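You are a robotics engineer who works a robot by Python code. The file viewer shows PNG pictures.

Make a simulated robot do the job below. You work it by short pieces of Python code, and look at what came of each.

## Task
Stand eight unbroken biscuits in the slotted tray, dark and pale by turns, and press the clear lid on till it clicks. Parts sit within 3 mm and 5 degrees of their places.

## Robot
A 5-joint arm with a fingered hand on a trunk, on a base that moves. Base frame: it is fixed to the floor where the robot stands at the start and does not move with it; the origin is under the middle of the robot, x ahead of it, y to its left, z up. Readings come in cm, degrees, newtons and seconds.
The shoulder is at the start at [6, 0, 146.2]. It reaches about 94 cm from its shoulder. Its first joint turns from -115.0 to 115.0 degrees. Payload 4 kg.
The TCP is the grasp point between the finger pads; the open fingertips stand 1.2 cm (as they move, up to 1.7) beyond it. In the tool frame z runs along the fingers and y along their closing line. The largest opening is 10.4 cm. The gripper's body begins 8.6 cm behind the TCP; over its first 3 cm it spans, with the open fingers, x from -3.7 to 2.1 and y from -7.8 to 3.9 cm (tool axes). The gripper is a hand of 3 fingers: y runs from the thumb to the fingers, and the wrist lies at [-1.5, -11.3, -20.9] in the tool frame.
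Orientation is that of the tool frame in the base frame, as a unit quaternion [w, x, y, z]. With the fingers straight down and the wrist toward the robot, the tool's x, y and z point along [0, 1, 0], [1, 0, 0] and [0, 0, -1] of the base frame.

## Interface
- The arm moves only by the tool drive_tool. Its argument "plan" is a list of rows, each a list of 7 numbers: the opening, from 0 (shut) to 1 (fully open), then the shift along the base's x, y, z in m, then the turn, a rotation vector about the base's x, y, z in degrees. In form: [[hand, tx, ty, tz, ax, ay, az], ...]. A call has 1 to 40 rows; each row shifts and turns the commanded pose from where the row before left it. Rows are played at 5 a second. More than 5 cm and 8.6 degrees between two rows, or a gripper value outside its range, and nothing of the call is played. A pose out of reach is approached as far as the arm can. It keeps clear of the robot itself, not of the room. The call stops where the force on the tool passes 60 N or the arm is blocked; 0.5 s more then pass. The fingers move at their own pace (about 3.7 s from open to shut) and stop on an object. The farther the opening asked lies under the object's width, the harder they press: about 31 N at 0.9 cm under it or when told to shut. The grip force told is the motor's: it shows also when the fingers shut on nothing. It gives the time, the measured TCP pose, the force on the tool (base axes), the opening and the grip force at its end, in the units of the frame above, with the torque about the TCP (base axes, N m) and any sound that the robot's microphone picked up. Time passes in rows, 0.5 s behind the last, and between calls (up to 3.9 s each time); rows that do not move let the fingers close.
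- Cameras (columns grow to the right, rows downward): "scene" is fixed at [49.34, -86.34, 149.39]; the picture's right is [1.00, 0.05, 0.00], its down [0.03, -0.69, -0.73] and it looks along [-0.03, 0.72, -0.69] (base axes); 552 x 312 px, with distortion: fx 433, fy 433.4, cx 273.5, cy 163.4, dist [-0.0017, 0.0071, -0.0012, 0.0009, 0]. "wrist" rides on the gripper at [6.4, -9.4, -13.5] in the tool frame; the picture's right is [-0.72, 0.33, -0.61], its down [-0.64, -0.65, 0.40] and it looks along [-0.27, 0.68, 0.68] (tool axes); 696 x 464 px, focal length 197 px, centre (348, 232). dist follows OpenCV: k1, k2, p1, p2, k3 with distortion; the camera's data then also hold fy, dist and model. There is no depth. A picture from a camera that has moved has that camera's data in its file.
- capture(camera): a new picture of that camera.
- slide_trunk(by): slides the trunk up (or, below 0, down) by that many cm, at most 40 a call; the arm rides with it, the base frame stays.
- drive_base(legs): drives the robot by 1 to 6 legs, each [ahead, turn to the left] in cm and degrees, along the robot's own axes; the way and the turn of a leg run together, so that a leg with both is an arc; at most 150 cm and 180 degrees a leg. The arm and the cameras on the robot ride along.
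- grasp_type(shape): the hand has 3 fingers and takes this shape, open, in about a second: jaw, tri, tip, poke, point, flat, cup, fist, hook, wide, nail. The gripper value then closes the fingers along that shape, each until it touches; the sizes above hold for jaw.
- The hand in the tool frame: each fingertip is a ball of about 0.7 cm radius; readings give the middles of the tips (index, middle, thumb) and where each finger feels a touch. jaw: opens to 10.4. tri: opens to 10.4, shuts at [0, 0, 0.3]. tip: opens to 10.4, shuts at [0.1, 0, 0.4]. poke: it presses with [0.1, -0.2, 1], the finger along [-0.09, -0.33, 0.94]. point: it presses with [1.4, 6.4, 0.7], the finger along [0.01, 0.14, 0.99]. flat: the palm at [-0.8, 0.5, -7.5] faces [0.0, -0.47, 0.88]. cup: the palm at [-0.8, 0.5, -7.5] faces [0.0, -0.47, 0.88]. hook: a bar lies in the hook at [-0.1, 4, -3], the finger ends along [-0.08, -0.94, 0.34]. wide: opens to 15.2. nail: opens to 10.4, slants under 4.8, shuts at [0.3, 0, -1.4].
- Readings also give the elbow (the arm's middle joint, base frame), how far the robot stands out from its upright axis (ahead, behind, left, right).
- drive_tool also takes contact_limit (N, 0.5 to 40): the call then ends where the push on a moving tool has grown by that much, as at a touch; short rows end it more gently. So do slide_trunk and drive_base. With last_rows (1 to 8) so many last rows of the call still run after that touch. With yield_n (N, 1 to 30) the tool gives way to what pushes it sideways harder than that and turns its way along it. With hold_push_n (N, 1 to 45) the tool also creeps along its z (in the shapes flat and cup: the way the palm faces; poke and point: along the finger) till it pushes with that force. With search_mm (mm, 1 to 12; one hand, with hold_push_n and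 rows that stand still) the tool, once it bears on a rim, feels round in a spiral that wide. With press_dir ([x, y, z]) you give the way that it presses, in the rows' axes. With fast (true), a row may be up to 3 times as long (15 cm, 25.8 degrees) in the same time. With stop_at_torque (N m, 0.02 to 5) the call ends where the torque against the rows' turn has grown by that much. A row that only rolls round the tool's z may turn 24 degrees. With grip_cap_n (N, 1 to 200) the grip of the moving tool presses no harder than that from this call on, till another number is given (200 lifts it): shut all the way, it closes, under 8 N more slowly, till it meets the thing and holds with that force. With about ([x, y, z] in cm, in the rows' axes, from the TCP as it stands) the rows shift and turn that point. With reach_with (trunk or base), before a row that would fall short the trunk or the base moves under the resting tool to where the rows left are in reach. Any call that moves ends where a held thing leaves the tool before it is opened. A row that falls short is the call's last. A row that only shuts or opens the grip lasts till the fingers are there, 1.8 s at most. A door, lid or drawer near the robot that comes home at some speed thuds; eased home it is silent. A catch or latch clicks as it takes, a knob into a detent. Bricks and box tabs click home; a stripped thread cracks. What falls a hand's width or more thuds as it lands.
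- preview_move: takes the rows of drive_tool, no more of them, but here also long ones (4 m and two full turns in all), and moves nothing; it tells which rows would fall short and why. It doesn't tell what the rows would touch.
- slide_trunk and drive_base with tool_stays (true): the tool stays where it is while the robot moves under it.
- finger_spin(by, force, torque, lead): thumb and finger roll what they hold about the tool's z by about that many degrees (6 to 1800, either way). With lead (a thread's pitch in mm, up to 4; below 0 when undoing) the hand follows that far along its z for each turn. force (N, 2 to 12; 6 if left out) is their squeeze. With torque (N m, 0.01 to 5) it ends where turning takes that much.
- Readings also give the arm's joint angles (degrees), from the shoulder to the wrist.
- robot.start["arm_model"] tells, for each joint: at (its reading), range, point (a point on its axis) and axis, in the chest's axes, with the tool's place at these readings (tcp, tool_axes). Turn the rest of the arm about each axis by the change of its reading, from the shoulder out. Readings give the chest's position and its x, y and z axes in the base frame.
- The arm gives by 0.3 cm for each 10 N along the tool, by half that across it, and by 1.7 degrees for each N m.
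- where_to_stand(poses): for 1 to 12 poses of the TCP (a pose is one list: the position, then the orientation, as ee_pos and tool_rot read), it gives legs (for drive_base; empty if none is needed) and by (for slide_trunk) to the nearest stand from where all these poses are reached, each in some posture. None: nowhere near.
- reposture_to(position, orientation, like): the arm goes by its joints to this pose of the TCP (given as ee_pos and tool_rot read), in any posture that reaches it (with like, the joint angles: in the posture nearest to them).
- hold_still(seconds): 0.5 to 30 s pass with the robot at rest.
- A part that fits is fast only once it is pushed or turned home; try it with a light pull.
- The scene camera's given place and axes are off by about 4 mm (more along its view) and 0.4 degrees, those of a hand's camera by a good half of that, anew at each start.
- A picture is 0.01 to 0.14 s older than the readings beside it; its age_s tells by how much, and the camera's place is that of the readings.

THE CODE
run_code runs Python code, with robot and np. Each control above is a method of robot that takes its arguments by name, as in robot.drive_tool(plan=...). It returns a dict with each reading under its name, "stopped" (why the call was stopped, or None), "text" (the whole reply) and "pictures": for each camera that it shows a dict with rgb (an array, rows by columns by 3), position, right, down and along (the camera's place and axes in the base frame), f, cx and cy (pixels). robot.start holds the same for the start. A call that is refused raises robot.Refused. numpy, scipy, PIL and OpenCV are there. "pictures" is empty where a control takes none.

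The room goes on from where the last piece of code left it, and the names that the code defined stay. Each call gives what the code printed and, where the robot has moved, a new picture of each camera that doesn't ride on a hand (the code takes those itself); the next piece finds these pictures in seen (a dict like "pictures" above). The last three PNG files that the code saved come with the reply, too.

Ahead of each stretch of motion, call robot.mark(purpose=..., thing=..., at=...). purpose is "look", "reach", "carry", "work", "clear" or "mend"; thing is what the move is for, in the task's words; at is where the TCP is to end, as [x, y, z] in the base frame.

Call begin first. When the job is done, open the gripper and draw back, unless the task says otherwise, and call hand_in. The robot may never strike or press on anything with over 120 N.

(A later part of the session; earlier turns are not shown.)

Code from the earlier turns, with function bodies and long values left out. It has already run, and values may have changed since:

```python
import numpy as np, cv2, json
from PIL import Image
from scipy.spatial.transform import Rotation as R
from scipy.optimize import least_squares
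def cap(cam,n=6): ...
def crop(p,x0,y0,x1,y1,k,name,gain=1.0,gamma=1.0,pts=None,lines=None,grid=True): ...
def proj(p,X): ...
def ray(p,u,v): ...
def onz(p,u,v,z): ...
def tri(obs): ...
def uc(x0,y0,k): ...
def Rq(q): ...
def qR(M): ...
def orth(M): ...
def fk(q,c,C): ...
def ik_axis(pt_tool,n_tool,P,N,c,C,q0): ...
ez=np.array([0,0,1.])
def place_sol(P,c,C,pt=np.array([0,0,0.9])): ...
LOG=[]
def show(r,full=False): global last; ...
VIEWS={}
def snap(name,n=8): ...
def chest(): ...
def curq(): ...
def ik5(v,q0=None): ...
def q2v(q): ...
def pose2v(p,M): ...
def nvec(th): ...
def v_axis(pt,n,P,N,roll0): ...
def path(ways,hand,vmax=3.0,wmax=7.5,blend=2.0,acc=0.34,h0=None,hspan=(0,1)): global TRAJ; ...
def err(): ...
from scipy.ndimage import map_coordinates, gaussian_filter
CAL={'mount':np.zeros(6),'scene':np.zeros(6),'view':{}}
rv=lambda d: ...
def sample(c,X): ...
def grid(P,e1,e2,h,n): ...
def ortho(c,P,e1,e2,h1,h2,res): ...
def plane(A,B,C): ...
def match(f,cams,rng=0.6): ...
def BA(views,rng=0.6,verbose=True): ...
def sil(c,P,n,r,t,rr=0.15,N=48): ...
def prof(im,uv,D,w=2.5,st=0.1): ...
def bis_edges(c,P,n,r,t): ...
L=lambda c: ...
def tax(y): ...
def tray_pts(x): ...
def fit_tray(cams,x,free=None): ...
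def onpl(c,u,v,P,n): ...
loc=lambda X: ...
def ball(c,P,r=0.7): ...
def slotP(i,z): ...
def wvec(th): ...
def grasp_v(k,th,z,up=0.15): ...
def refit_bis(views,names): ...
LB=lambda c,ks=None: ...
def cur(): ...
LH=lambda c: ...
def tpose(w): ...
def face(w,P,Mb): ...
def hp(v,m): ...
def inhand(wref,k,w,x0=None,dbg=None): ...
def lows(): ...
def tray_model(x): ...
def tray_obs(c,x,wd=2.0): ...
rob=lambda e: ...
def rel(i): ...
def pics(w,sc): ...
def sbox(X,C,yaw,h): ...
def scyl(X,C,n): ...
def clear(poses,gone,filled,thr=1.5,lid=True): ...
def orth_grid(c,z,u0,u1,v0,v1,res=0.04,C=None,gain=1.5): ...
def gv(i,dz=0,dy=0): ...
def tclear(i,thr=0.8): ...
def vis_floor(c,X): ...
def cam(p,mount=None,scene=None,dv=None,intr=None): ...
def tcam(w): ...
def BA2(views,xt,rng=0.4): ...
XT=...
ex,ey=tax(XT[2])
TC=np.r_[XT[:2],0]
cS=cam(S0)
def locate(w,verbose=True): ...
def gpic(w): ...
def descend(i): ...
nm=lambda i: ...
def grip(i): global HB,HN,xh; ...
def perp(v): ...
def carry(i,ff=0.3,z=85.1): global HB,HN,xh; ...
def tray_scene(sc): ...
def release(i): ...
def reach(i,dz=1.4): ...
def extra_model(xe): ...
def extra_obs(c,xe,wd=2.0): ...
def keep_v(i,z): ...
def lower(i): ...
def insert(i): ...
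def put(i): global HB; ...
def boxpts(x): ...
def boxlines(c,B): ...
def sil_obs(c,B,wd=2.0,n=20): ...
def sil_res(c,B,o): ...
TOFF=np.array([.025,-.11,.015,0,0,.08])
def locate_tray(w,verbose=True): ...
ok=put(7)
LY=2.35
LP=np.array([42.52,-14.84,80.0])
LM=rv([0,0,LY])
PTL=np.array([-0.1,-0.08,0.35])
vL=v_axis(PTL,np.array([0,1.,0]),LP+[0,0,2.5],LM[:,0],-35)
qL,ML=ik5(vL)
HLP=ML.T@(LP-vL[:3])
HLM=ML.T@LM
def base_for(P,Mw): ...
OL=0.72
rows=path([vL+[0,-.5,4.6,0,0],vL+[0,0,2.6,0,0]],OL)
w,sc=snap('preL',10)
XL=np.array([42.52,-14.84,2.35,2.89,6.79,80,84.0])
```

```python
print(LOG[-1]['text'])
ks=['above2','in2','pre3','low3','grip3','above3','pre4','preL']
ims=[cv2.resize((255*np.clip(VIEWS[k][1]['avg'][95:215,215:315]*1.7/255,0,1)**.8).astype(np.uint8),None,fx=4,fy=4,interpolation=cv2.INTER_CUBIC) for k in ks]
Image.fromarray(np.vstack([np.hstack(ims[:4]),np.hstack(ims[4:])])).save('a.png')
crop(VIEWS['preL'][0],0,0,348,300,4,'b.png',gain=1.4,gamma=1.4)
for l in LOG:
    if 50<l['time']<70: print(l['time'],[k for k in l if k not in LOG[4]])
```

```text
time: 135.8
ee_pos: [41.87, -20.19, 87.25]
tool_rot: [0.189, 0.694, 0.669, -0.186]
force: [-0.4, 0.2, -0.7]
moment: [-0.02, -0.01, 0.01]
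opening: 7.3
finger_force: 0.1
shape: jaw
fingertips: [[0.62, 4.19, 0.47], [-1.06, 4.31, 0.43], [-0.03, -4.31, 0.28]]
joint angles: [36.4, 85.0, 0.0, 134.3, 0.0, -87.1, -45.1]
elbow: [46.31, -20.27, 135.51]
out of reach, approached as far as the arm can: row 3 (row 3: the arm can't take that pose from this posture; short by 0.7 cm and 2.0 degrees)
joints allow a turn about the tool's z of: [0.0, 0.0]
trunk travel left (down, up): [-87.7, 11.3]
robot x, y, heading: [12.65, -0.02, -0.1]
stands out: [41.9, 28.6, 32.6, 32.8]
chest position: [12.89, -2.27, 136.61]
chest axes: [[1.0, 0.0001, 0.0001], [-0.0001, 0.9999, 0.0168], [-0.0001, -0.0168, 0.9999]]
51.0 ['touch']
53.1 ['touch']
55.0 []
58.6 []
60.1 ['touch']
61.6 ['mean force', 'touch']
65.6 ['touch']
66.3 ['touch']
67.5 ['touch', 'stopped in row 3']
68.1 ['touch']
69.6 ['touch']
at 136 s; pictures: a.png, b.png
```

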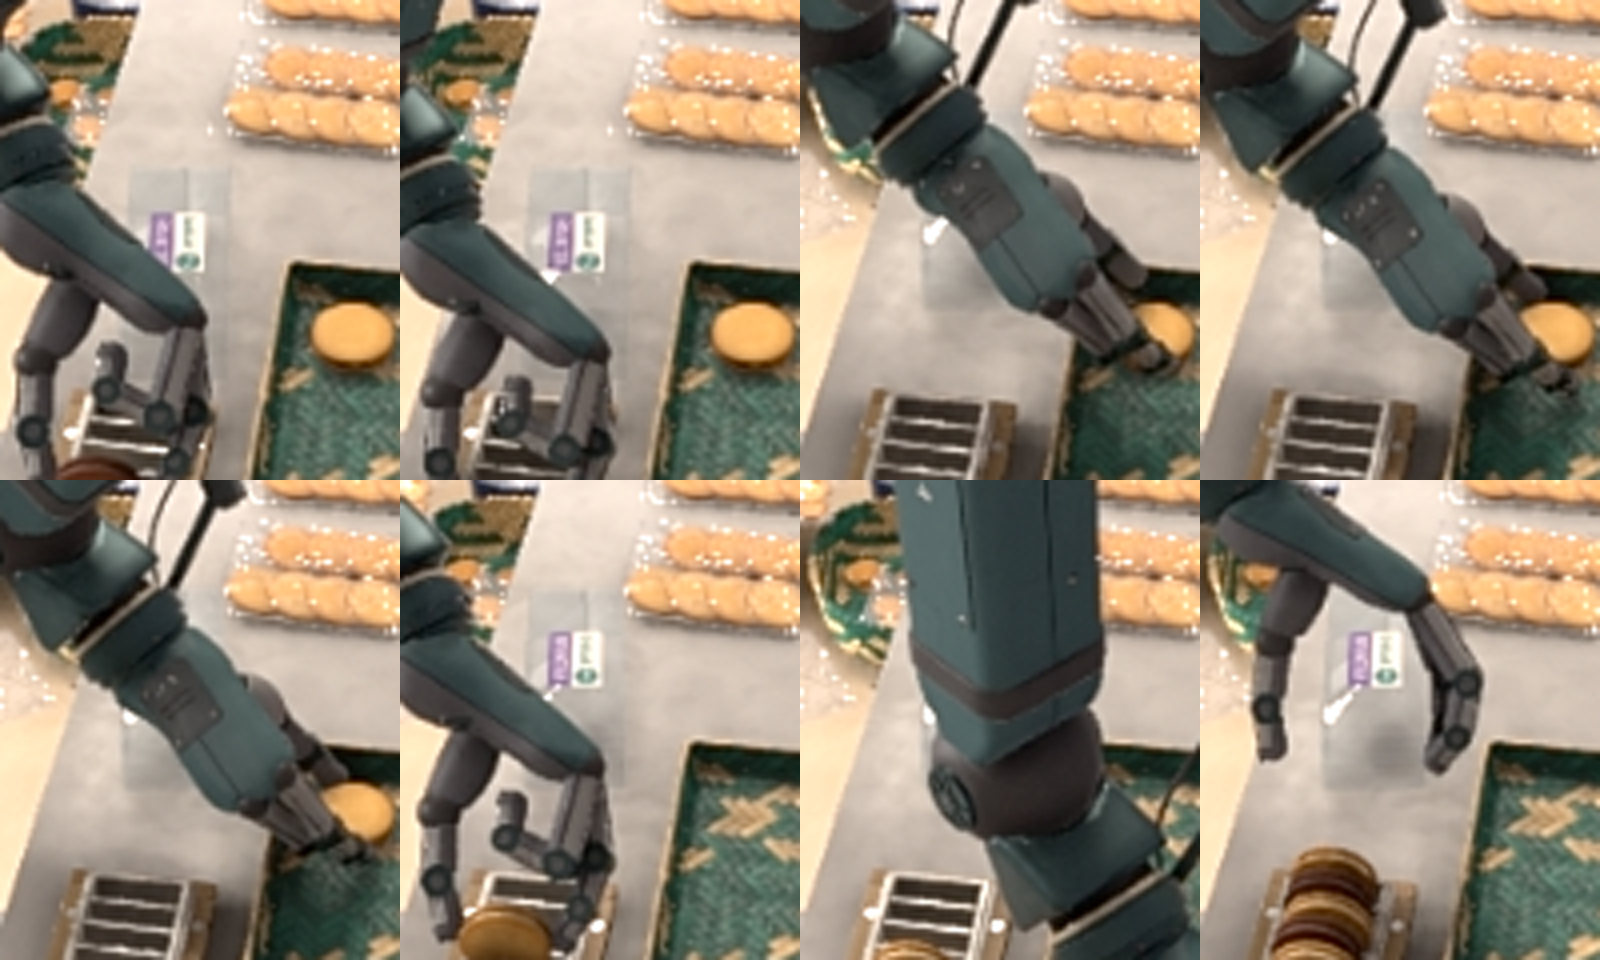

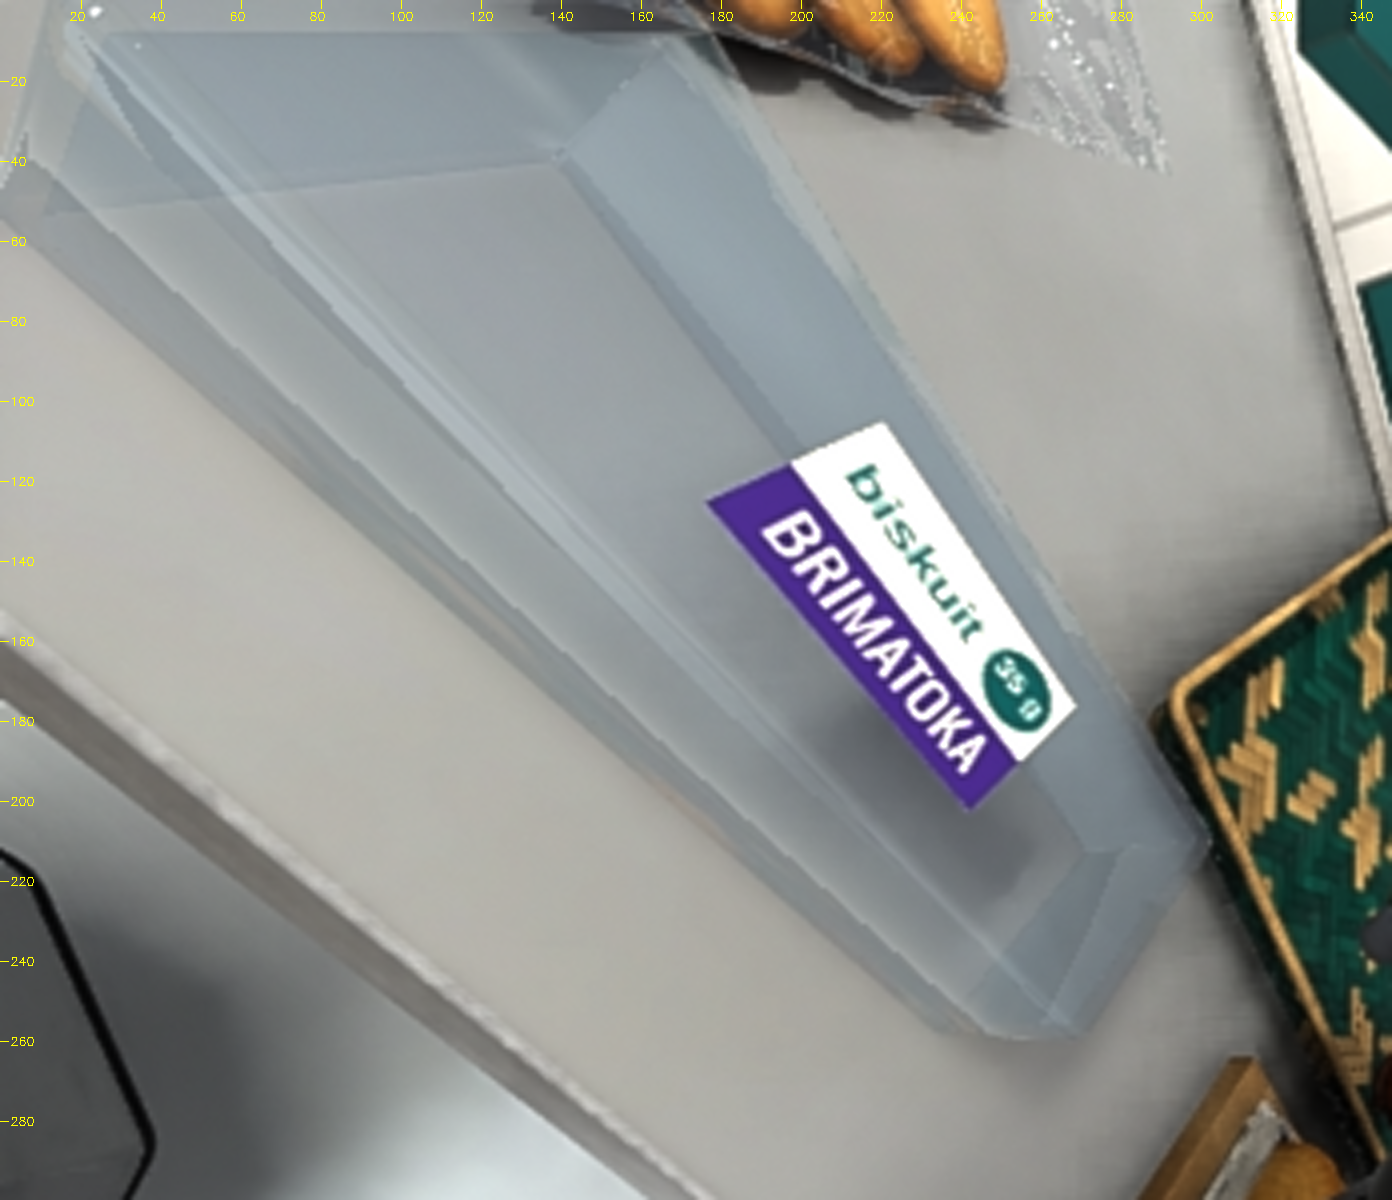

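```python
for d in(-4,-3,-2,-1,0,1,2,3,4):
    print(d,robot.preview_move(plan=[[OL,0,0,0,0,0,d]])['text'].replace('\n',' | ')[:330])
p,M=cur(); print([p+M@np.array(t) for t in LOG[-1]['fingertips']])
WL,SL=VIEWS['preL']; cL=cam(WL); l4=uc(0,0,4)
def lab_model(hx=1.59,hy=2.44):
    t=np.linspace(-.85,.85,12); o=np.ones(12); z=4.06*o
    P=np.r_[np.c_[hx*o,hy*t,z],np.c_[-hx*o,hy*t,z],np.c_[hx*t,hy*o,z],np.c_[hx*t,-hy*o,z]]
    N=np.repeat([[1,0,0],[-1,0,0],[0,1,0],[0,-1,0]],12,0); return P,N
def lab_obs(c,Pw,Mw,dims,wd=2.0):
    P,N=lab_model(*dims); X=Pw+P@Mw.T; T=np.cross(N,ez)@Mw.T; uv=proj(c,X); d=proj(c,X+T*.1)-uv; d/=np.linalg.norm(d,axis=1,keepdims=True); D=np.c_[-d[:,1],d[:,0]]
    D*=np.sign(((proj(c,X+N@Mw.T*.1)-uv)*D).sum(1))[:,None]
    tt,V=prof(gaussian_filter(c['avg'],(.4,.4,0)),uv,D,wd+2,.05); wh=P[:,0]>-.15; G=np.gradient(V[...,1],axis=1)/.05*np.where(wh,-1,1)[:,None]
    a_=np.where(abs(tt)<wd)[0]; j=a_[G[:,a_].argmax(1)]; n=np.arange(len(P)); out=V[n,j+35]
    ok=(j>a_[0])&(j<a_[-1])&(G[n,j]>8)&(abs(P[:,0]+.15)>.25)&(out[:,1]>65)
    I=np.where(ok)[0]; return I,D[I],(uv[I]*D[I]).sum(1)+tt[j[I]]
def lab_res(c,Pw,Mw,dims,o): return (proj(c,Pw+lab_model(*dims)[0][o[0]]@Mw.T)*o[1]).sum(1)-o[2] if len(o[0]) else np.zeros(0)
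cs=[onz(cL,*l4(*u),84.06) for u in((970,812),(1078,706),(884,421),(706,501))]; print(np.array(cs),np.mean(cs,0))
d=cs[2]+cs[3]-cs[0]-cs[1]; x=np.r_[np.mean(cs,0)[:2],80,np.degrees(np.arctan2(-d[0],d[1])),1.59,2.44]
for it in range(2):
    E=[(c,lab_obs(c,x[:3],rv([0,0,x[3]]),x[4:])) for c in(cL,cam(SL))]
    r=least_squares(lambda x:np.concatenate([lab_res(c,x[:3],rv([0,0,x[3]]),x[4:],o) for c,o in E]),x,loss='cauchy',f_scale=.3); x=r.x; print(x,len(r.fun),np.median(abs(r.fun)))
XLAB=x; XL=np.array([x[0],x[1],x[3],2.89,6.79,80,84.0])
LC=[cL,cam(SL),cam(VIEWS['pre3'][0]),cam(VIEWS['low3'][0]),cam(VIEWS['pre6'][0])]+[cam(VIEWS[n_][0],dv=CAL['view'][VIEWS[n_][0]['st']['time']]-TOFF) for n_ in('above4','above5','above6','above7','in7')]
for wd in(4,2.5):
    E=[(c,sil_obs(c,boxpts(XL),wd)) for c in LC]; E=[e for e in E if len(e[1])]
    r=least_squares(lambda x:np.concatenate([sil_res(c,boxpts(x),o) for c,o in E]),XL,loss='cauchy',f_scale=.4); XL=r.x; print(XL,[(len(o),round(float(np.median(abs(sil_res(c,boxpts(XL),o)))),2)) for c,o in E])
crop(WL,0,0,348,300,4,'b.png',gain=1.4,gamma=1.4,lines=boxlines(cL,boxpts(XL)))
```

```text
-4 would fall short: row 1 (row 1: the arm can't take that pose from this posture; short by 0.1 cm and 4.0 degrees; no clear posture reaches the last pose from here; it does with the tool turned by [23.0, 16.0, -11.0] degrees about the base axes; with reach_with the robot looks for a place from which the rows are in reach) | finger
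-3 every row is in reach | fingertips at the last pose, as now bent (base frame): [[46.3, -19.7, 86.7], [46.3, -21.1, 87.5], [37.8, -19.4, 87.0]]
-2 every row is in reach | fingertips at the last pose, as now bent (base frame): [[46.3, -19.6, 86.7], [46.3, -21.1, 87.5], [37.8, -19.4, 87.0]]
-1 every row is in reach | fingertips at the last pose, as now bent (base frame): [[46.3, -19.5, 86.7], [46.3, -21.0, 87.5], [37.8, -19.5, 87.0]]
0 every row is in reach | fingertips at the last pose, as now bent (base frame): [[46.3, -19.5, 86.7], [46.4, -20.9, 87.5], [37.8, -19.6, 87.0]]
1 every row is in reach | fingertips at the last pose, as now bent (base frame): [[46.3, -19.4, 86.7], [46.4, -20.8, 87.5], [37.8, -19.7, 87.0]]
2 every row is in reach | fingertips at the last pose, as now bent (base frame): [[46.3, -19.3, 86.7], [46.4, -20.8, 87.5], [37.8, -19.7, 87.0]]
3 every row is in reach | fingertips at the last pose, as now bent (base frame): [[46.3, -19.2, 86.7], [46.4, -20.7, 87.5], [37.8, -19.8, 87.0]]
4 would fall short: row 1 (row 1: the arm can't take that pose from this posture; short by 0.1 cm and 4.0 degrees; no clear posture reaches the last pose from here; with reach_with the robot looks for a place from which the rows are in reach) | fingertips at the last pose, as now bent (base frame): [[46.3, -19.2, 86.7], [46.5, -20
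[array([ 46.109, -20.025,  86.546]), array([ 46.17 , -21.45 ,  87.442]), array([ 37.593, -20.205,  86.932])]
[[ 40.606 -11.869  84.06 ]
 [ 43.793 -11.725  84.06 ]
 [ 43.488  -6.921  84.06 ]
 [ 40.368  -7.094  84.06 ]] [42.064 -9.402 84.06 ]
[42.025 -9.386 80.019  3.202  1.553  2.382] 86 0.0928896355707991
[42.023 -9.386 80.021  3.22   1.553  2.382] 87 0.09655255801507678
[42.06  -9.608  3.571  2.823  6.507 79.808 84.027] [(61, 0.38), (92, 0.6), (47, 0.38), (47, 0.38), (16, 0.26), (39, 0.54), (44, 0.33), (50, 0.4), (52, 0.66), (48, 0.39)]
[42.06  -9.618  3.513  2.827  6.491 79.816 84.042] [(63, 0.4), (81, 0.46), (48, 0.39), (47, 0.49), (19, 0.41), (40, 0.65), (43, 0.2), (52, 0.36), (54, 0.72), (50, 0.49)]
at 136 s; pictures: scene, b.png
```

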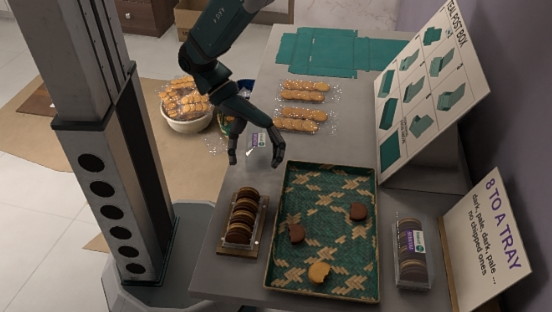

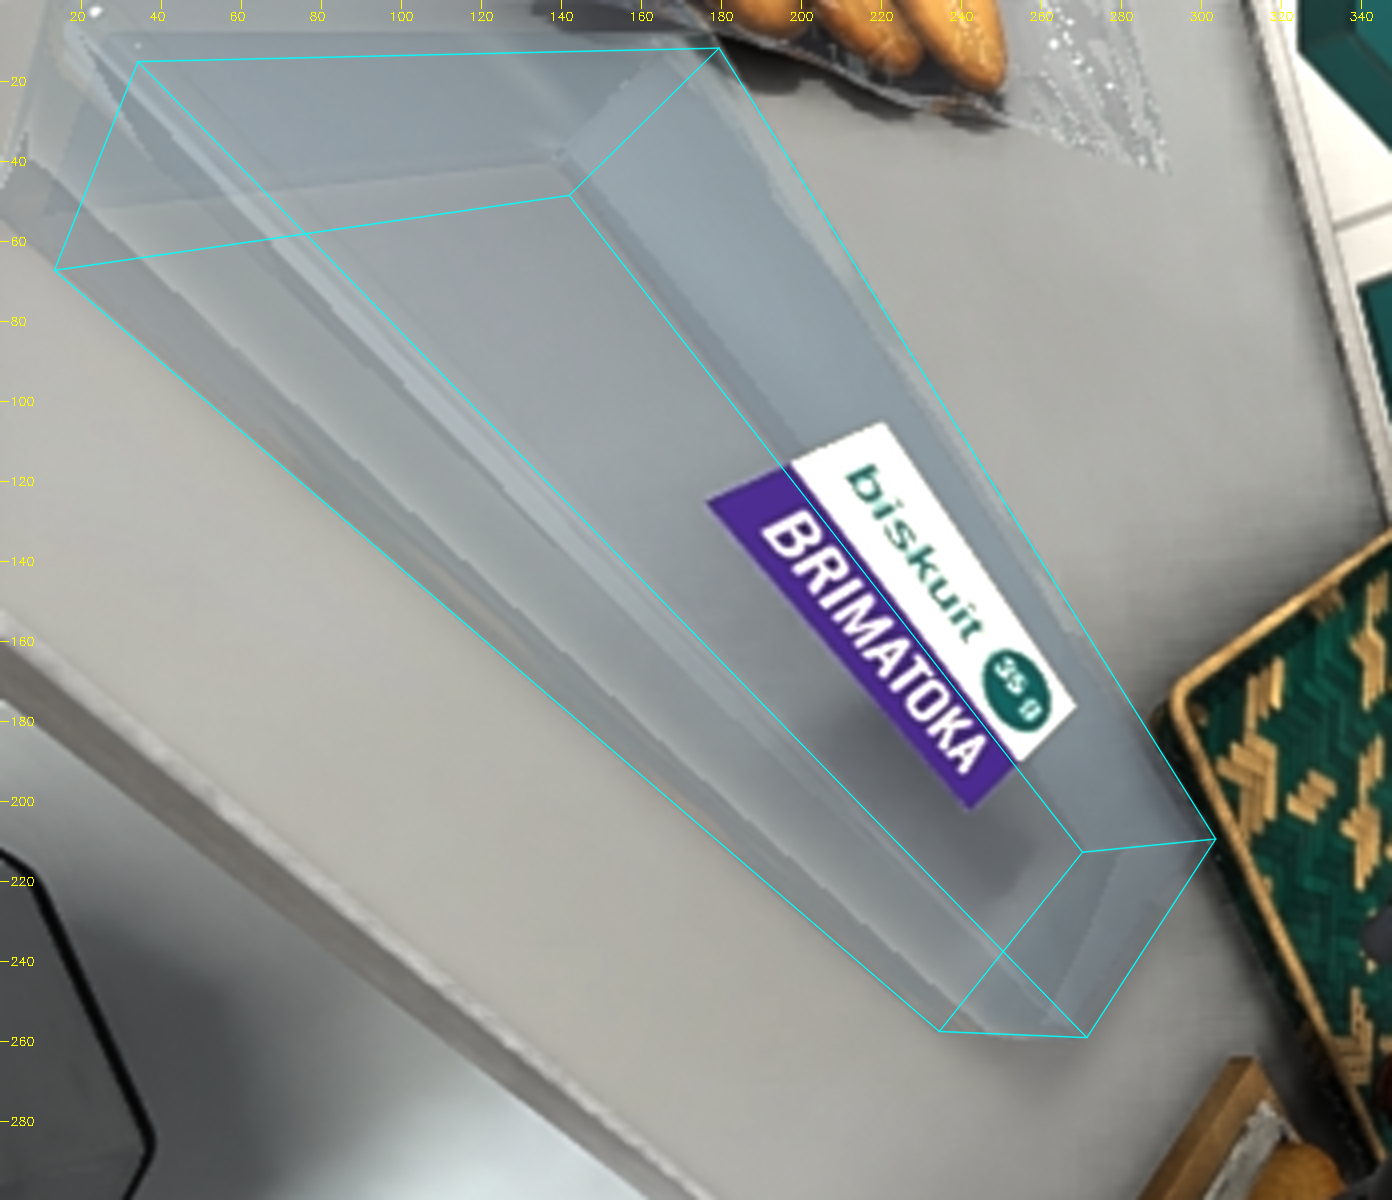

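```python
LY=3.25; LP=np.array([42.03,-9.386,80.02]); LM=rv([0,0,LY]); LDIM=XLAB[4:]; LIDC=LP+[0,0,4]; LIDY=LY
vL=v_axis(PTL,np.array([0,1.,0]),LP+[0,0,2.5],LM[:,0],-30); qL,ML=ik5(vL); print(vL,qL,'theta',np.degrees(np.arccos(-ML[2,2])))
HLP=ML.T@(LP-vL[:3]); HLM=ML.T@LM
print(base_for(TC-TOFF[:3]+[0,0,81.6],rv([0,0,XT[2]-.05])))
U=np.arange(-100,60,.4); V=np.arange(80,-90,-.4); X=np.stack(np.broadcast_arrays(U[None,:],V[:,None],0.),-1)
best=[]
for k,(w,sc) in VIEWS.items():
    v,ok=sample(cam(w),X); best.append((ok[(X[...,0]<-25)&(X[...,0]>-60)&(abs(X[...,1])<40)].mean(),k))
best.sort(reverse=True); print(best[:8])
ims=[]
for p in [VIEWS['pre4'][1]]+[VIEWS[k][0] for _,k in best[:2]]:
    v,ok=sample(cam(p),X); im=np.ascontiguousarray((v*ok[...,None]).astype(np.uint8)); cv2.circle(im,(int((-23+100)/.4),int(80/.4)),int(31/.4),(255,0,0),1); ims.append(im)
Image.fromarray(np.hstack(ims)).save('a.png')
```

```text
[ 42.099  -9.189  82.828 139.823 -27.074] [ 18.077  91.673 131.602 -83.452 -27.074] theta 16.11572609230672
(array([ 27.004,  85.068,  69.455, -14.84 , -26.986, -36.073]), np.float64(1.4840923645345414e-09))
[(np.float64(0.0), 'trunk'), (np.float64(0.0), 'tip'), (np.float64(0.0), 'start'), (np.float64(0.0), 'rel0'), (np.float64(0.0), 'preL'), (np.float64(0.0), 'pre7'), (np.float64(0.0), 'pre6'), (np.float64(0.0), 'pre5')]
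at 136 s; pictures: a.png
```

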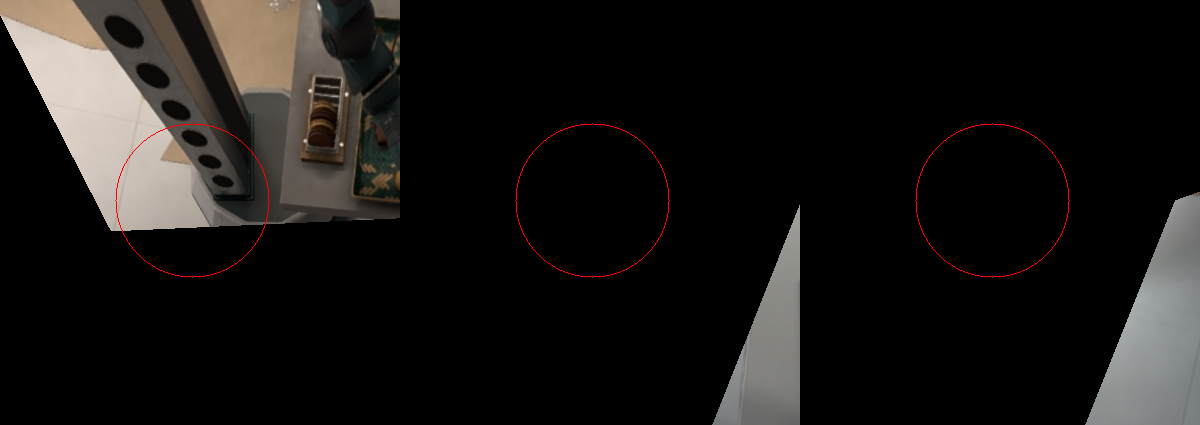

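```python
def go(rows,**kw):
    t=robot.preview_move(plan=rows)['text']; assert t.startswith('every row'),t
    r=show(robot.drive_tool(plan=rows,**kw))
    for l in r['text'].split('\n'):
        if any(k in l for k in('reach','sound','heard','click','search','felt','push')): print('  >>',l)
    return r
PTL=np.array([0.0,-0.05,0.35]); YT=np.array([0,1.,0])
vL=v_axis(PTL,YT,LP+[0,0,2.35],LM[:,0],-30)
vT=v_axis(PTL,YT,TC-TOFF[:3]+[0,0,81.6+2.35],ex,-60); qT,MT=ik5(vT); thT=np.degrees(np.arccos(-MT[2,2])); print(vT,qT,thT)
for yw in(3.25,15,24,27,28,29,30):
    v=v_axis(PTL,YT,LP+[0,0,2.35],tax(yw)[0],-50); print(yw,v,ik5(v)[0],np.degrees(np.arccos(-ik5(v)[1][2,2])))
print('table edge',[onz(cS,*u,80) for u in((212,213),(234,147),(240,128))])
robot.mark(purpose='reach',thing='clear lid',at=[float(x) for x in vL[:3]])
rows=path([vL+[0,-.3,4.7,0,0],vL+[0,0,3.0,0,0]],OL,vmax=2.2); lows()
go(rows); err()
w,sc=snap('preL2',8); locate(w); print(cur()[0]-vL[:3])
XL=np.array([*LP[:2],LY,2.86,6.75,80,84.05])
crop(w,100,100,470,464,3,'a.png',gain=1.4,gamma=1.3,lines=boxlines(cam(w),boxpts(XL)))
```

```text
[ 40.666 -31.076  84.175 122.49  -61.168] [ 50.104  91.218 120.264 -88.992 -61.168] 46.684085570517894
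3.25 [ 42.074  -9.285  82.706 139.758 -27.332] [ 18.274  91.9   131.37  -83.511 -27.332] 16.2946643155648
15 [ 42.039  -9.225  82.685 135.614 -40.364] [ 16.161  95.458 130.422 -90.266 -40.364] 26.01024475703229
24 [ 41.993  -9.179  82.654 130.245 -51.209] [ 14.514 100.286 128.433 -98.474 -51.209] 35.633273382679896
27 [ 41.973  -9.165  82.64  127.77  -55.132] [  13.956  102.507  127.255 -101.992  -55.132] 39.58087331787598
28 [ 41.966  -9.16   82.634 126.839 -56.49 ] [  13.768  103.336  126.772 -103.27   -56.49 ] 41.01502998824886
29 [ 41.959  -9.155  82.628 125.846 -57.879] [  13.579  104.216  126.234 -104.605  -57.879] 42.519107750778886
30 [ 41.952  -9.15   82.621 124.784 -59.302] [  13.389  105.151  125.634 -106.001  -59.302] 44.101279753043535
table edge [array([ 33.675, -28.649,  80.   ]), array([35.925, -7.833, 80.   ]), array([36.633, -0.504, 80.   ])]
lowest hand pts [ 85.418  85.418  88.814  88.826  94.999  94.998  93.371  93.755  95.818 105.938] rows 8 q [ 18.162  84.708 134.749 -87.113 -44.087] [ 35.492  87.226 139.029 -84.118 -27.332]
{'stopped': None, 'time': 137.7, 'ee_pos': [42.46, -9.63, 85.92], 'tool_rot': [0.103, 0.681, 0.718, -0.098], 'force': [-0.1, -0.1, -0.2], 'opening': 7.5, 'finger_force': 0.0, 'fingertips': [[0.61, 4.49, 0.4], [-1.12, 4.36, 0.44], [0.06, -4.49, 0.34]]} []
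  off [ 0.386 -0.345  0.214] [-0.058  0.024 -0.336] trunk [-87.7, 11.3] tilt [0.0001, -0.0164, 0.9999]
locate 29 [-0.067  0.003 -0.157 -0.017  0.124 -0.008] res 0.05
[ 0.319 -0.342  3.058]
at 138 s; pictures: scene, a.png
```

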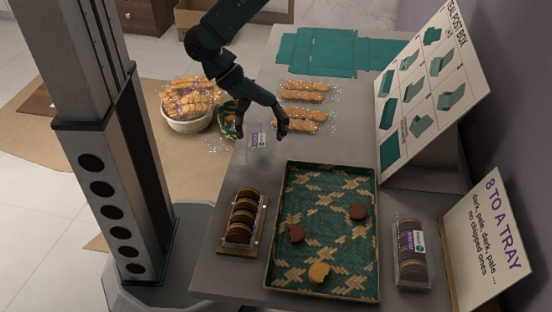

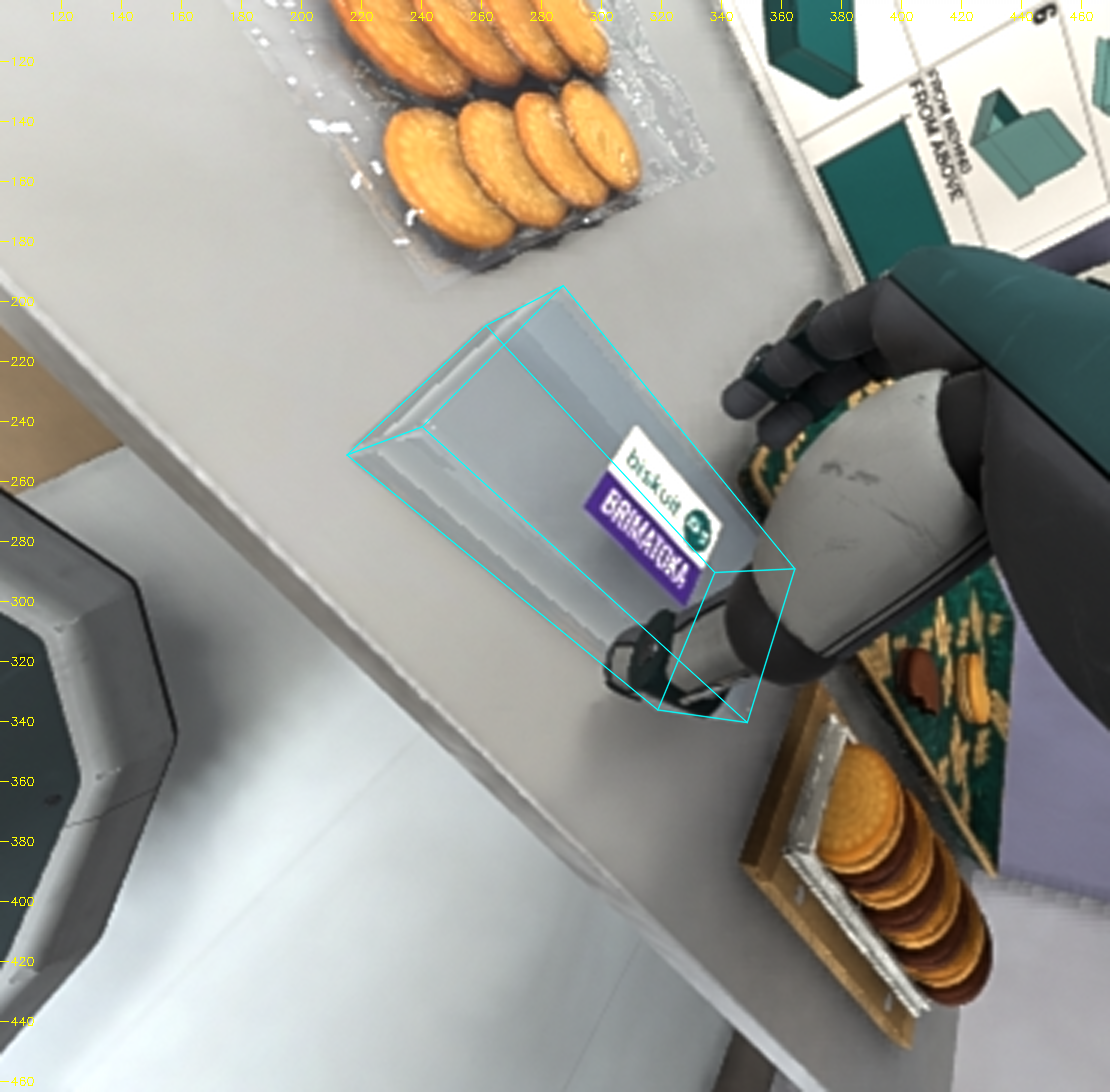

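```python
BD=np.array([2.87,6.76,4.0])
def lidbox(Pw,Mw): return Pw+boxpts([0,0,0,BD[0],BD[1],0,BD[2]])@Mw.T
def fit_lid(cs,Pw,Mw,prior=(.5,.5,.5,3,3,3),wds=(6,3,1.5),verbose=True):
    x=np.zeros(6); pose=lambda x:(Pw+x[:3],Mw@rv(x[3:]))
    for wd in wds:
        E=[(c,lab_obs(c,*pose(x),LDIM,wd if 'dist' not in c else min(wd,2)),sil_obs(c,lidbox(*pose(x)),wd) if 'dist' not in c else np.zeros((0,6))) for c in cs]; k=max(1,wd/2)
        def res(x):
            P,M=pose(x); return np.r_[np.concatenate([np.r_[rob(lab_res(c,P,M,LDIM,o)/.2/k),rob(sil_res(c,lidbox(P,M),o2)/.6/k) if len(o2) else []] for c,o,o2 in E]),x/np.array(prior)]
        r=least_squares(res,x); x=r.x
    P,M=pose(x); sd=np.sqrt(np.diag(np.linalg.inv(r.jac.T@r.jac)))
    if verbose: print('lid',P,'yaw %.2f tilt long %.2f tilt across %.2f'%(np.degrees(np.arctan2(-M[0,1],M[1,1])),np.degrees(M[2,1]),np.degrees(M[2,0])),'sd',sd,[(len(o[0]),len(o2)) for c,o,o2 in E],'res %.2f'%np.median(abs(r.fun)))
    return P,M
Pw,Mw=fit_lid([cam(w),cam(sc)],LP,LM,wds=(2,1.5)); fit_lid([cam(w)],LP,LM,wds=(2,1.5)); fit_lid([cam(WL),cam(SL)],LP,LM,wds=(2,1.5))
go(path([vL+[0,0,2.3,0,0],vL],OL,vmax=.9,blend=.5)); err()
r=show(robot.drive_tool(plan=[[0,0,0,0,0,0,0]]*2,grip_cap_n=3.5))
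w,sc=snap('gripL',8); locate(w); print(cur()[0]-vL[:3])
Pw,Mw=fit_lid([cam(w),cam(sc)],LP,LM)
crop(w,150,130,450,400,4,'a.png',gain=1.4,gamma=1.3,lines=boxlines(cam(w),lidbox(Pw,Mw)))
```

```text
lid [42.    -9.334 80.01 ] yaw 3.28 tilt long 0.17 tilt across -0.38 sd [0.014 0.009 0.008 0.122 0.173 0.138] [(44, 61), (44, 0)] res 0.45
lid [41.962 -9.322 80.056] yaw 3.11 tilt long 0.00 tilt across -0.51 sd [0.018 0.01  0.016 0.127 0.177 0.149] [(44, 61)] res 0.24
lid [41.996 -9.365 80.031] yaw 3.35 tilt long 0.32 tilt across -0.25 sd [0.009 0.009 0.008 0.129 0.105 0.091] [(44, 55), (44, 0)] res 0.48
{'stopped': None, 'time': 139.2, 'ee_pos': [42.02, -9.19, 82.69], 'tool_rot': [0.103, 0.68, 0.72, -0.097], 'force': [0.0, 0.7, 0.2], 'opening': 7.5, 'finger_force': 0.1, 'fingertips': [[0.61, 4.49, 0.4], [-1.12, 4.36, 0.44], [0.06, -4.49, 0.34]]} []
  off [-0.054  0.095 -0.016] [ 0.058 -0.032 -0.025] trunk [-87.7, 11.3] tilt [0.0001, -0.0165, 0.9999]
{'stopped': None, 'time': 140.9, 'ee_pos': [42.02, -9.18, 82.72], 'tool_rot': [0.104, 0.68, 0.72, -0.096], 'force': [0.7, -0.1, 0.0], 'opening': 5.6, 'finger_force': 3.5, 'fingertips': [[0.56, 3.54, 0.39], [-1.09, 3.37, 0.37], [0.02, -3.68, 0.34]]} [('mean force', [0.23, 0.0, -0.07]), ('touch', [[0.69, 2.88, 0.39], [-1.14, 2.86, 0.43], [0.04, -3.12, 0.3]])]
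locate 29 [ 0.085 -0.083 -0.058 -0.069  0.091  0.029] res 0.07
[ 0.031  0.022 -0.044]
lid [41.994 -9.321 79.945] yaw 3.56 tilt long 0.39 tilt across -0.08 sd [0.014 0.011 0.009 0.144 0.172 0.129] [(27, 51), (42, 0)] res 0.55
at 141 s; pictures: scene, a.png
```

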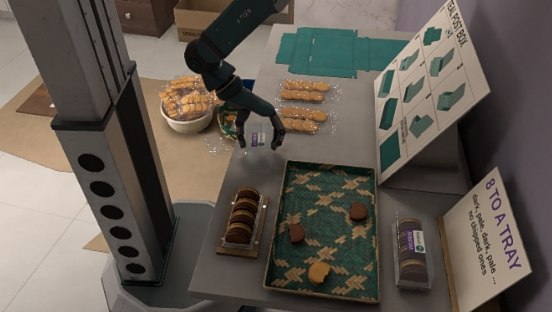

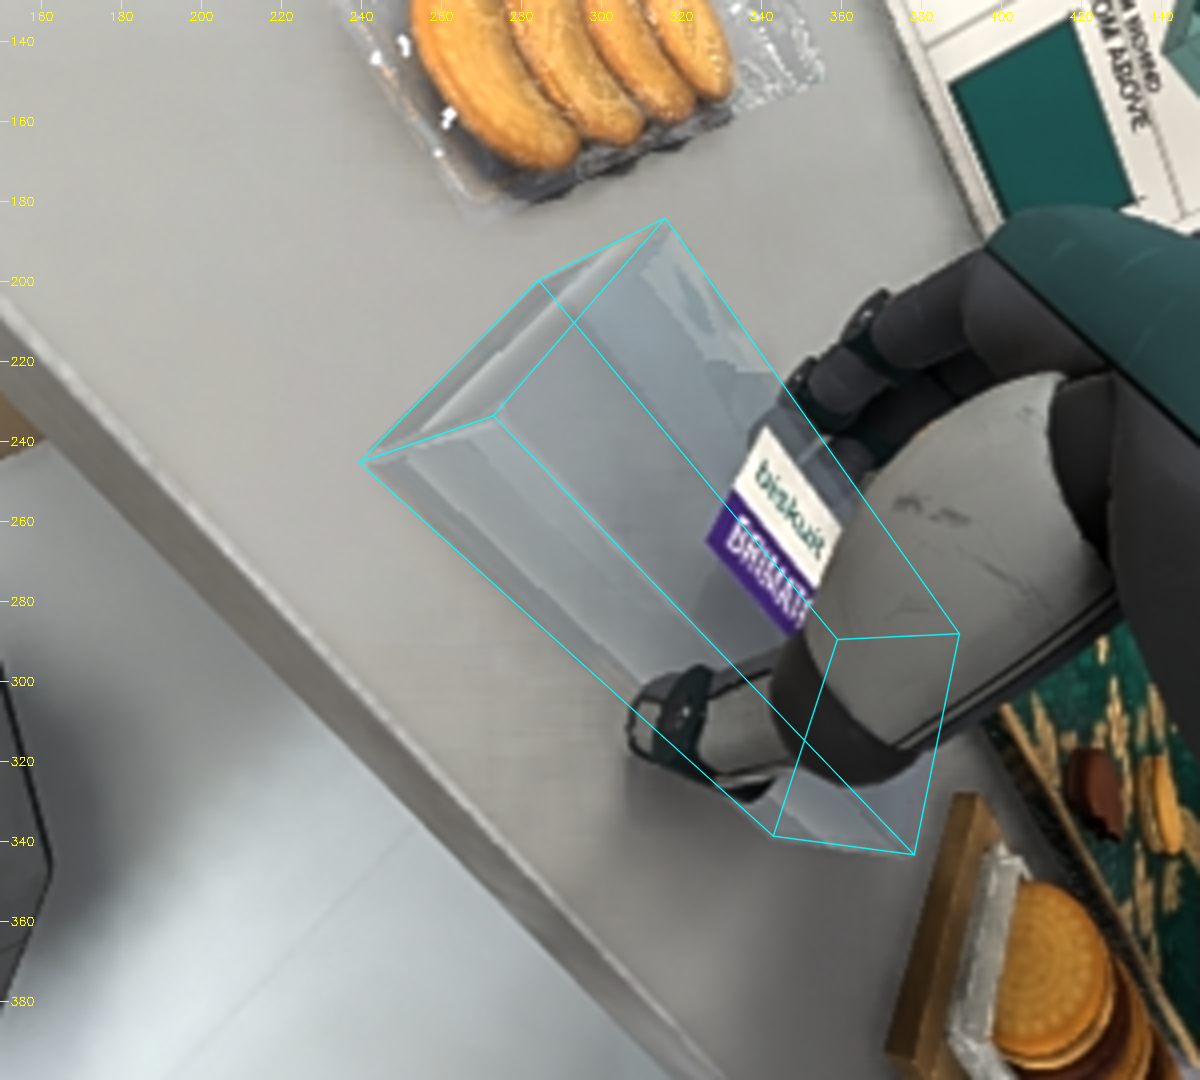

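```python
p,M=cur(); G0=p+M@PTL
ways=[v_axis(PTL,YT,G0+np.array([-.6,-.3,-.2])*t,tax(3.4+(29-3.4)*t)[0],-30-25*t) for t in np.linspace(0,1,9)[1:]]
robot.mark(purpose='work',thing='clear lid',at=[float(x) for x in ways[-1][:3]])
rows=path(ways,0,wmax=5); lows(); go(rows); err()
w,sc=snap('turnL',8); locate(w); p,M=cur(); print(p+M@PTL-G0)
Pw=p+M@PTL; Pw[2]=80; Mw=rv([0,0,29.3])
Pw,Mw=fit_lid([cam(w),cam(sc)],Pw,Mw,wds=(9,6,3,1.5))
crop(w,190,90,490,380,4,'a.png',gain=1.4,gamma=1.3,lines=boxlines(cam(w),lidbox(Pw,Mw)))
crop(sc,200,90,300,190,9,'b.png',gain=1.7,gamma=1.0,lines=boxlines(cS,lidbox(Pw,Mw)))
```

```text
lowest hand pts [82.162 82.162 85.433 85.296 91.131 91.131 87.099 87.386 87.909 98.442] rows 10 q [  14.353   92.327  125.331 -106.54   -59.228] [ 18.007 106.012 131.204 -84.203 -28.741]
{'stopped': None, 'time': 143.2, 'ee_pos': [41.46, -9.43, 82.39], 'tool_rot': [0.322, 0.473, 0.798, -0.189], 'force': [1.1, -0.6, 2.6], 'opening': 5.53, 'finger_force': 3.5, 'fingertips': [[0.42, 3.39, 0.44], [-1.09, 3.37, 0.37], [0.02, -3.68, 0.34]]} [('touch', [[0.62, 2.86, 0.4], [-1.1, 2.72, 0.4], [-0.01, -3.16, 0.28]])]
  off [ 0.073 -0.003  0.012] [ 0.257 -0.052 -0.244] trunk [-87.7, 11.3] tilt [0.0, -0.0164, 0.9999]
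locate 8 [-0.023 -0.029  0.016 -0.055 -0.015 -0.016] res 0.06
[-0.551 -0.331 -0.172]
lid [ 41.301 -10.146  79.864] yaw 23.92 tilt long -1.92 tilt across -4.26 sd [0.03  0.017 0.01  0.24  0.291 0.28 ] [(16, 43), (31, 0)] res 0.95
at 143 s; pictures: scene, a.png, b.png
```

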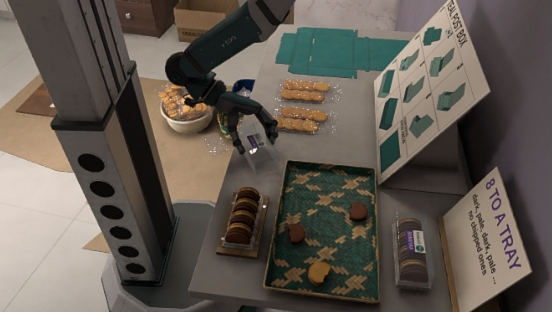

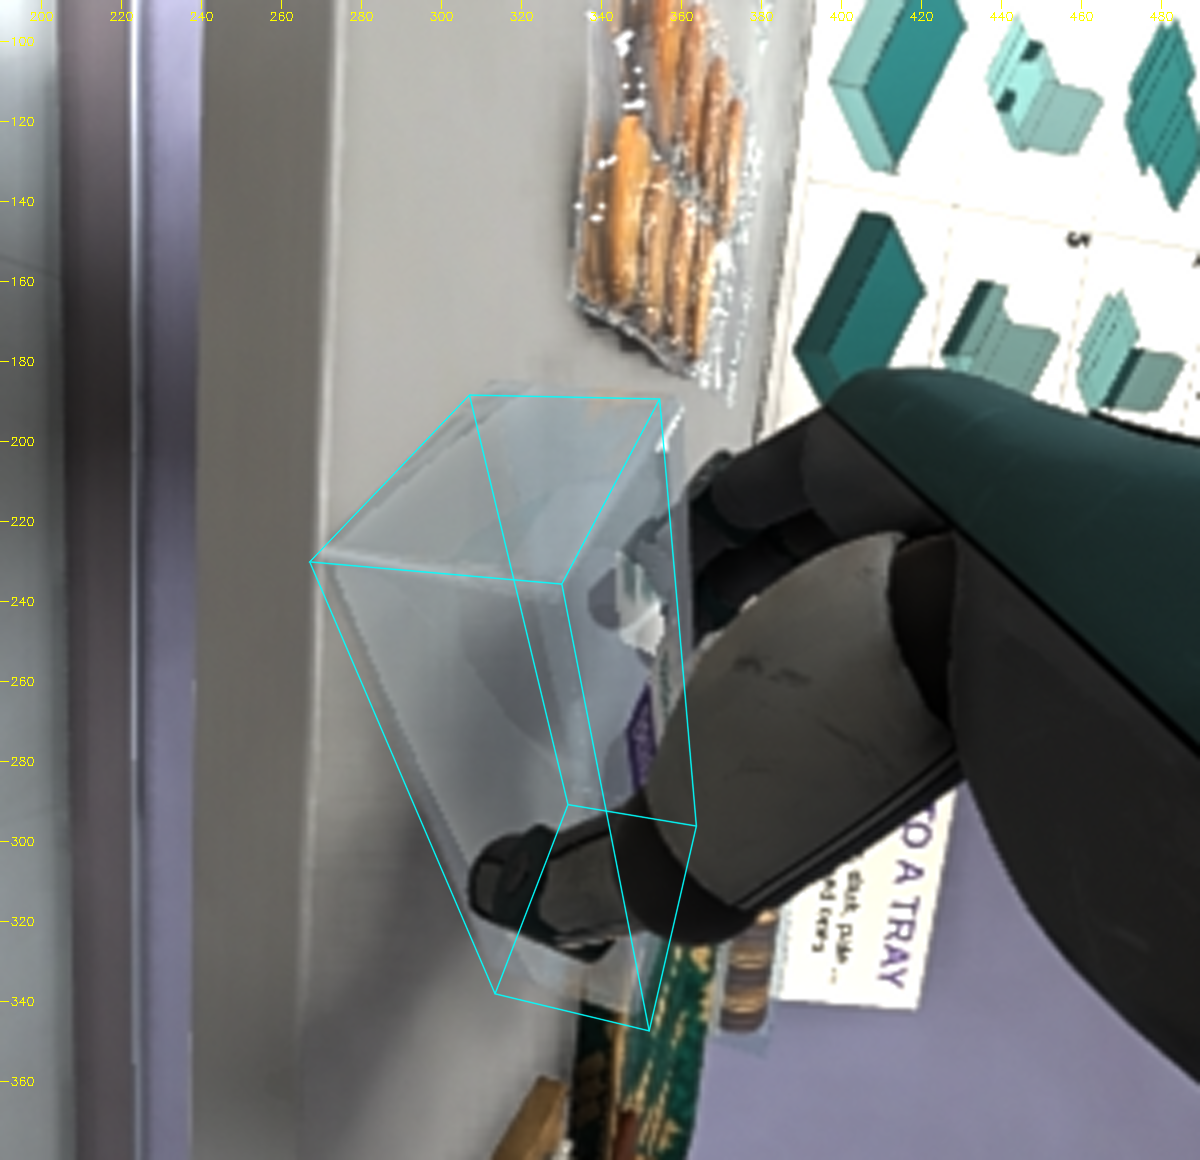

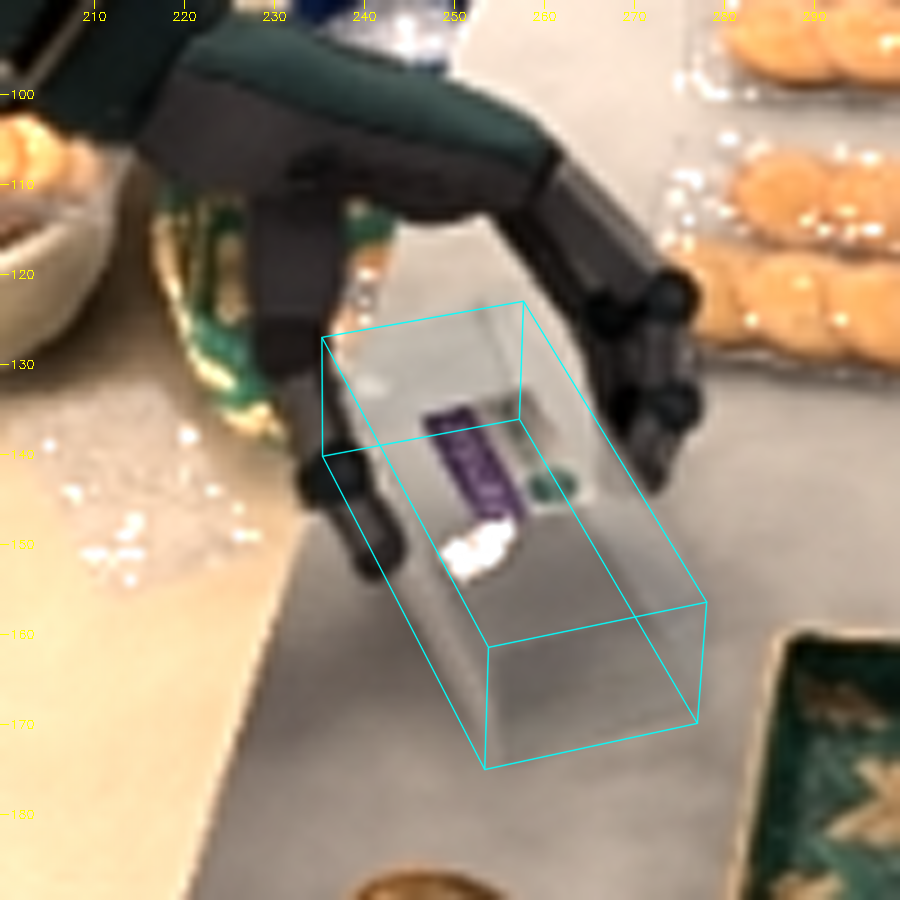

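```python
w=cap('wrist',24); w['st']=LOG[-1]; VIEWS['turnL']=(w,sc)
def blue(p,g=9):
    im=gaussian_filter(p['avg'],(.6,.6,0)); v=(im[...,2]-im[...,0])/(im.sum(-1)/3+15); o=dict(p); o['avg']=np.repeat(np.clip(128+(v-np.median(v[150:300,270:340]))*g*128,0,255)[...,None],3,-1); return o
crop(w,255,170,385,355,7,'a.png',gain=1.9,gamma=1.4)
crop(blue(w),255,170,385,355,7,'b.png')
crop(sc,225,112,290,185,15,'c.png',gain=1.9,gamma=1.6)
```

```text
at 143 s; pictures: a.png, b.png, c.png
```

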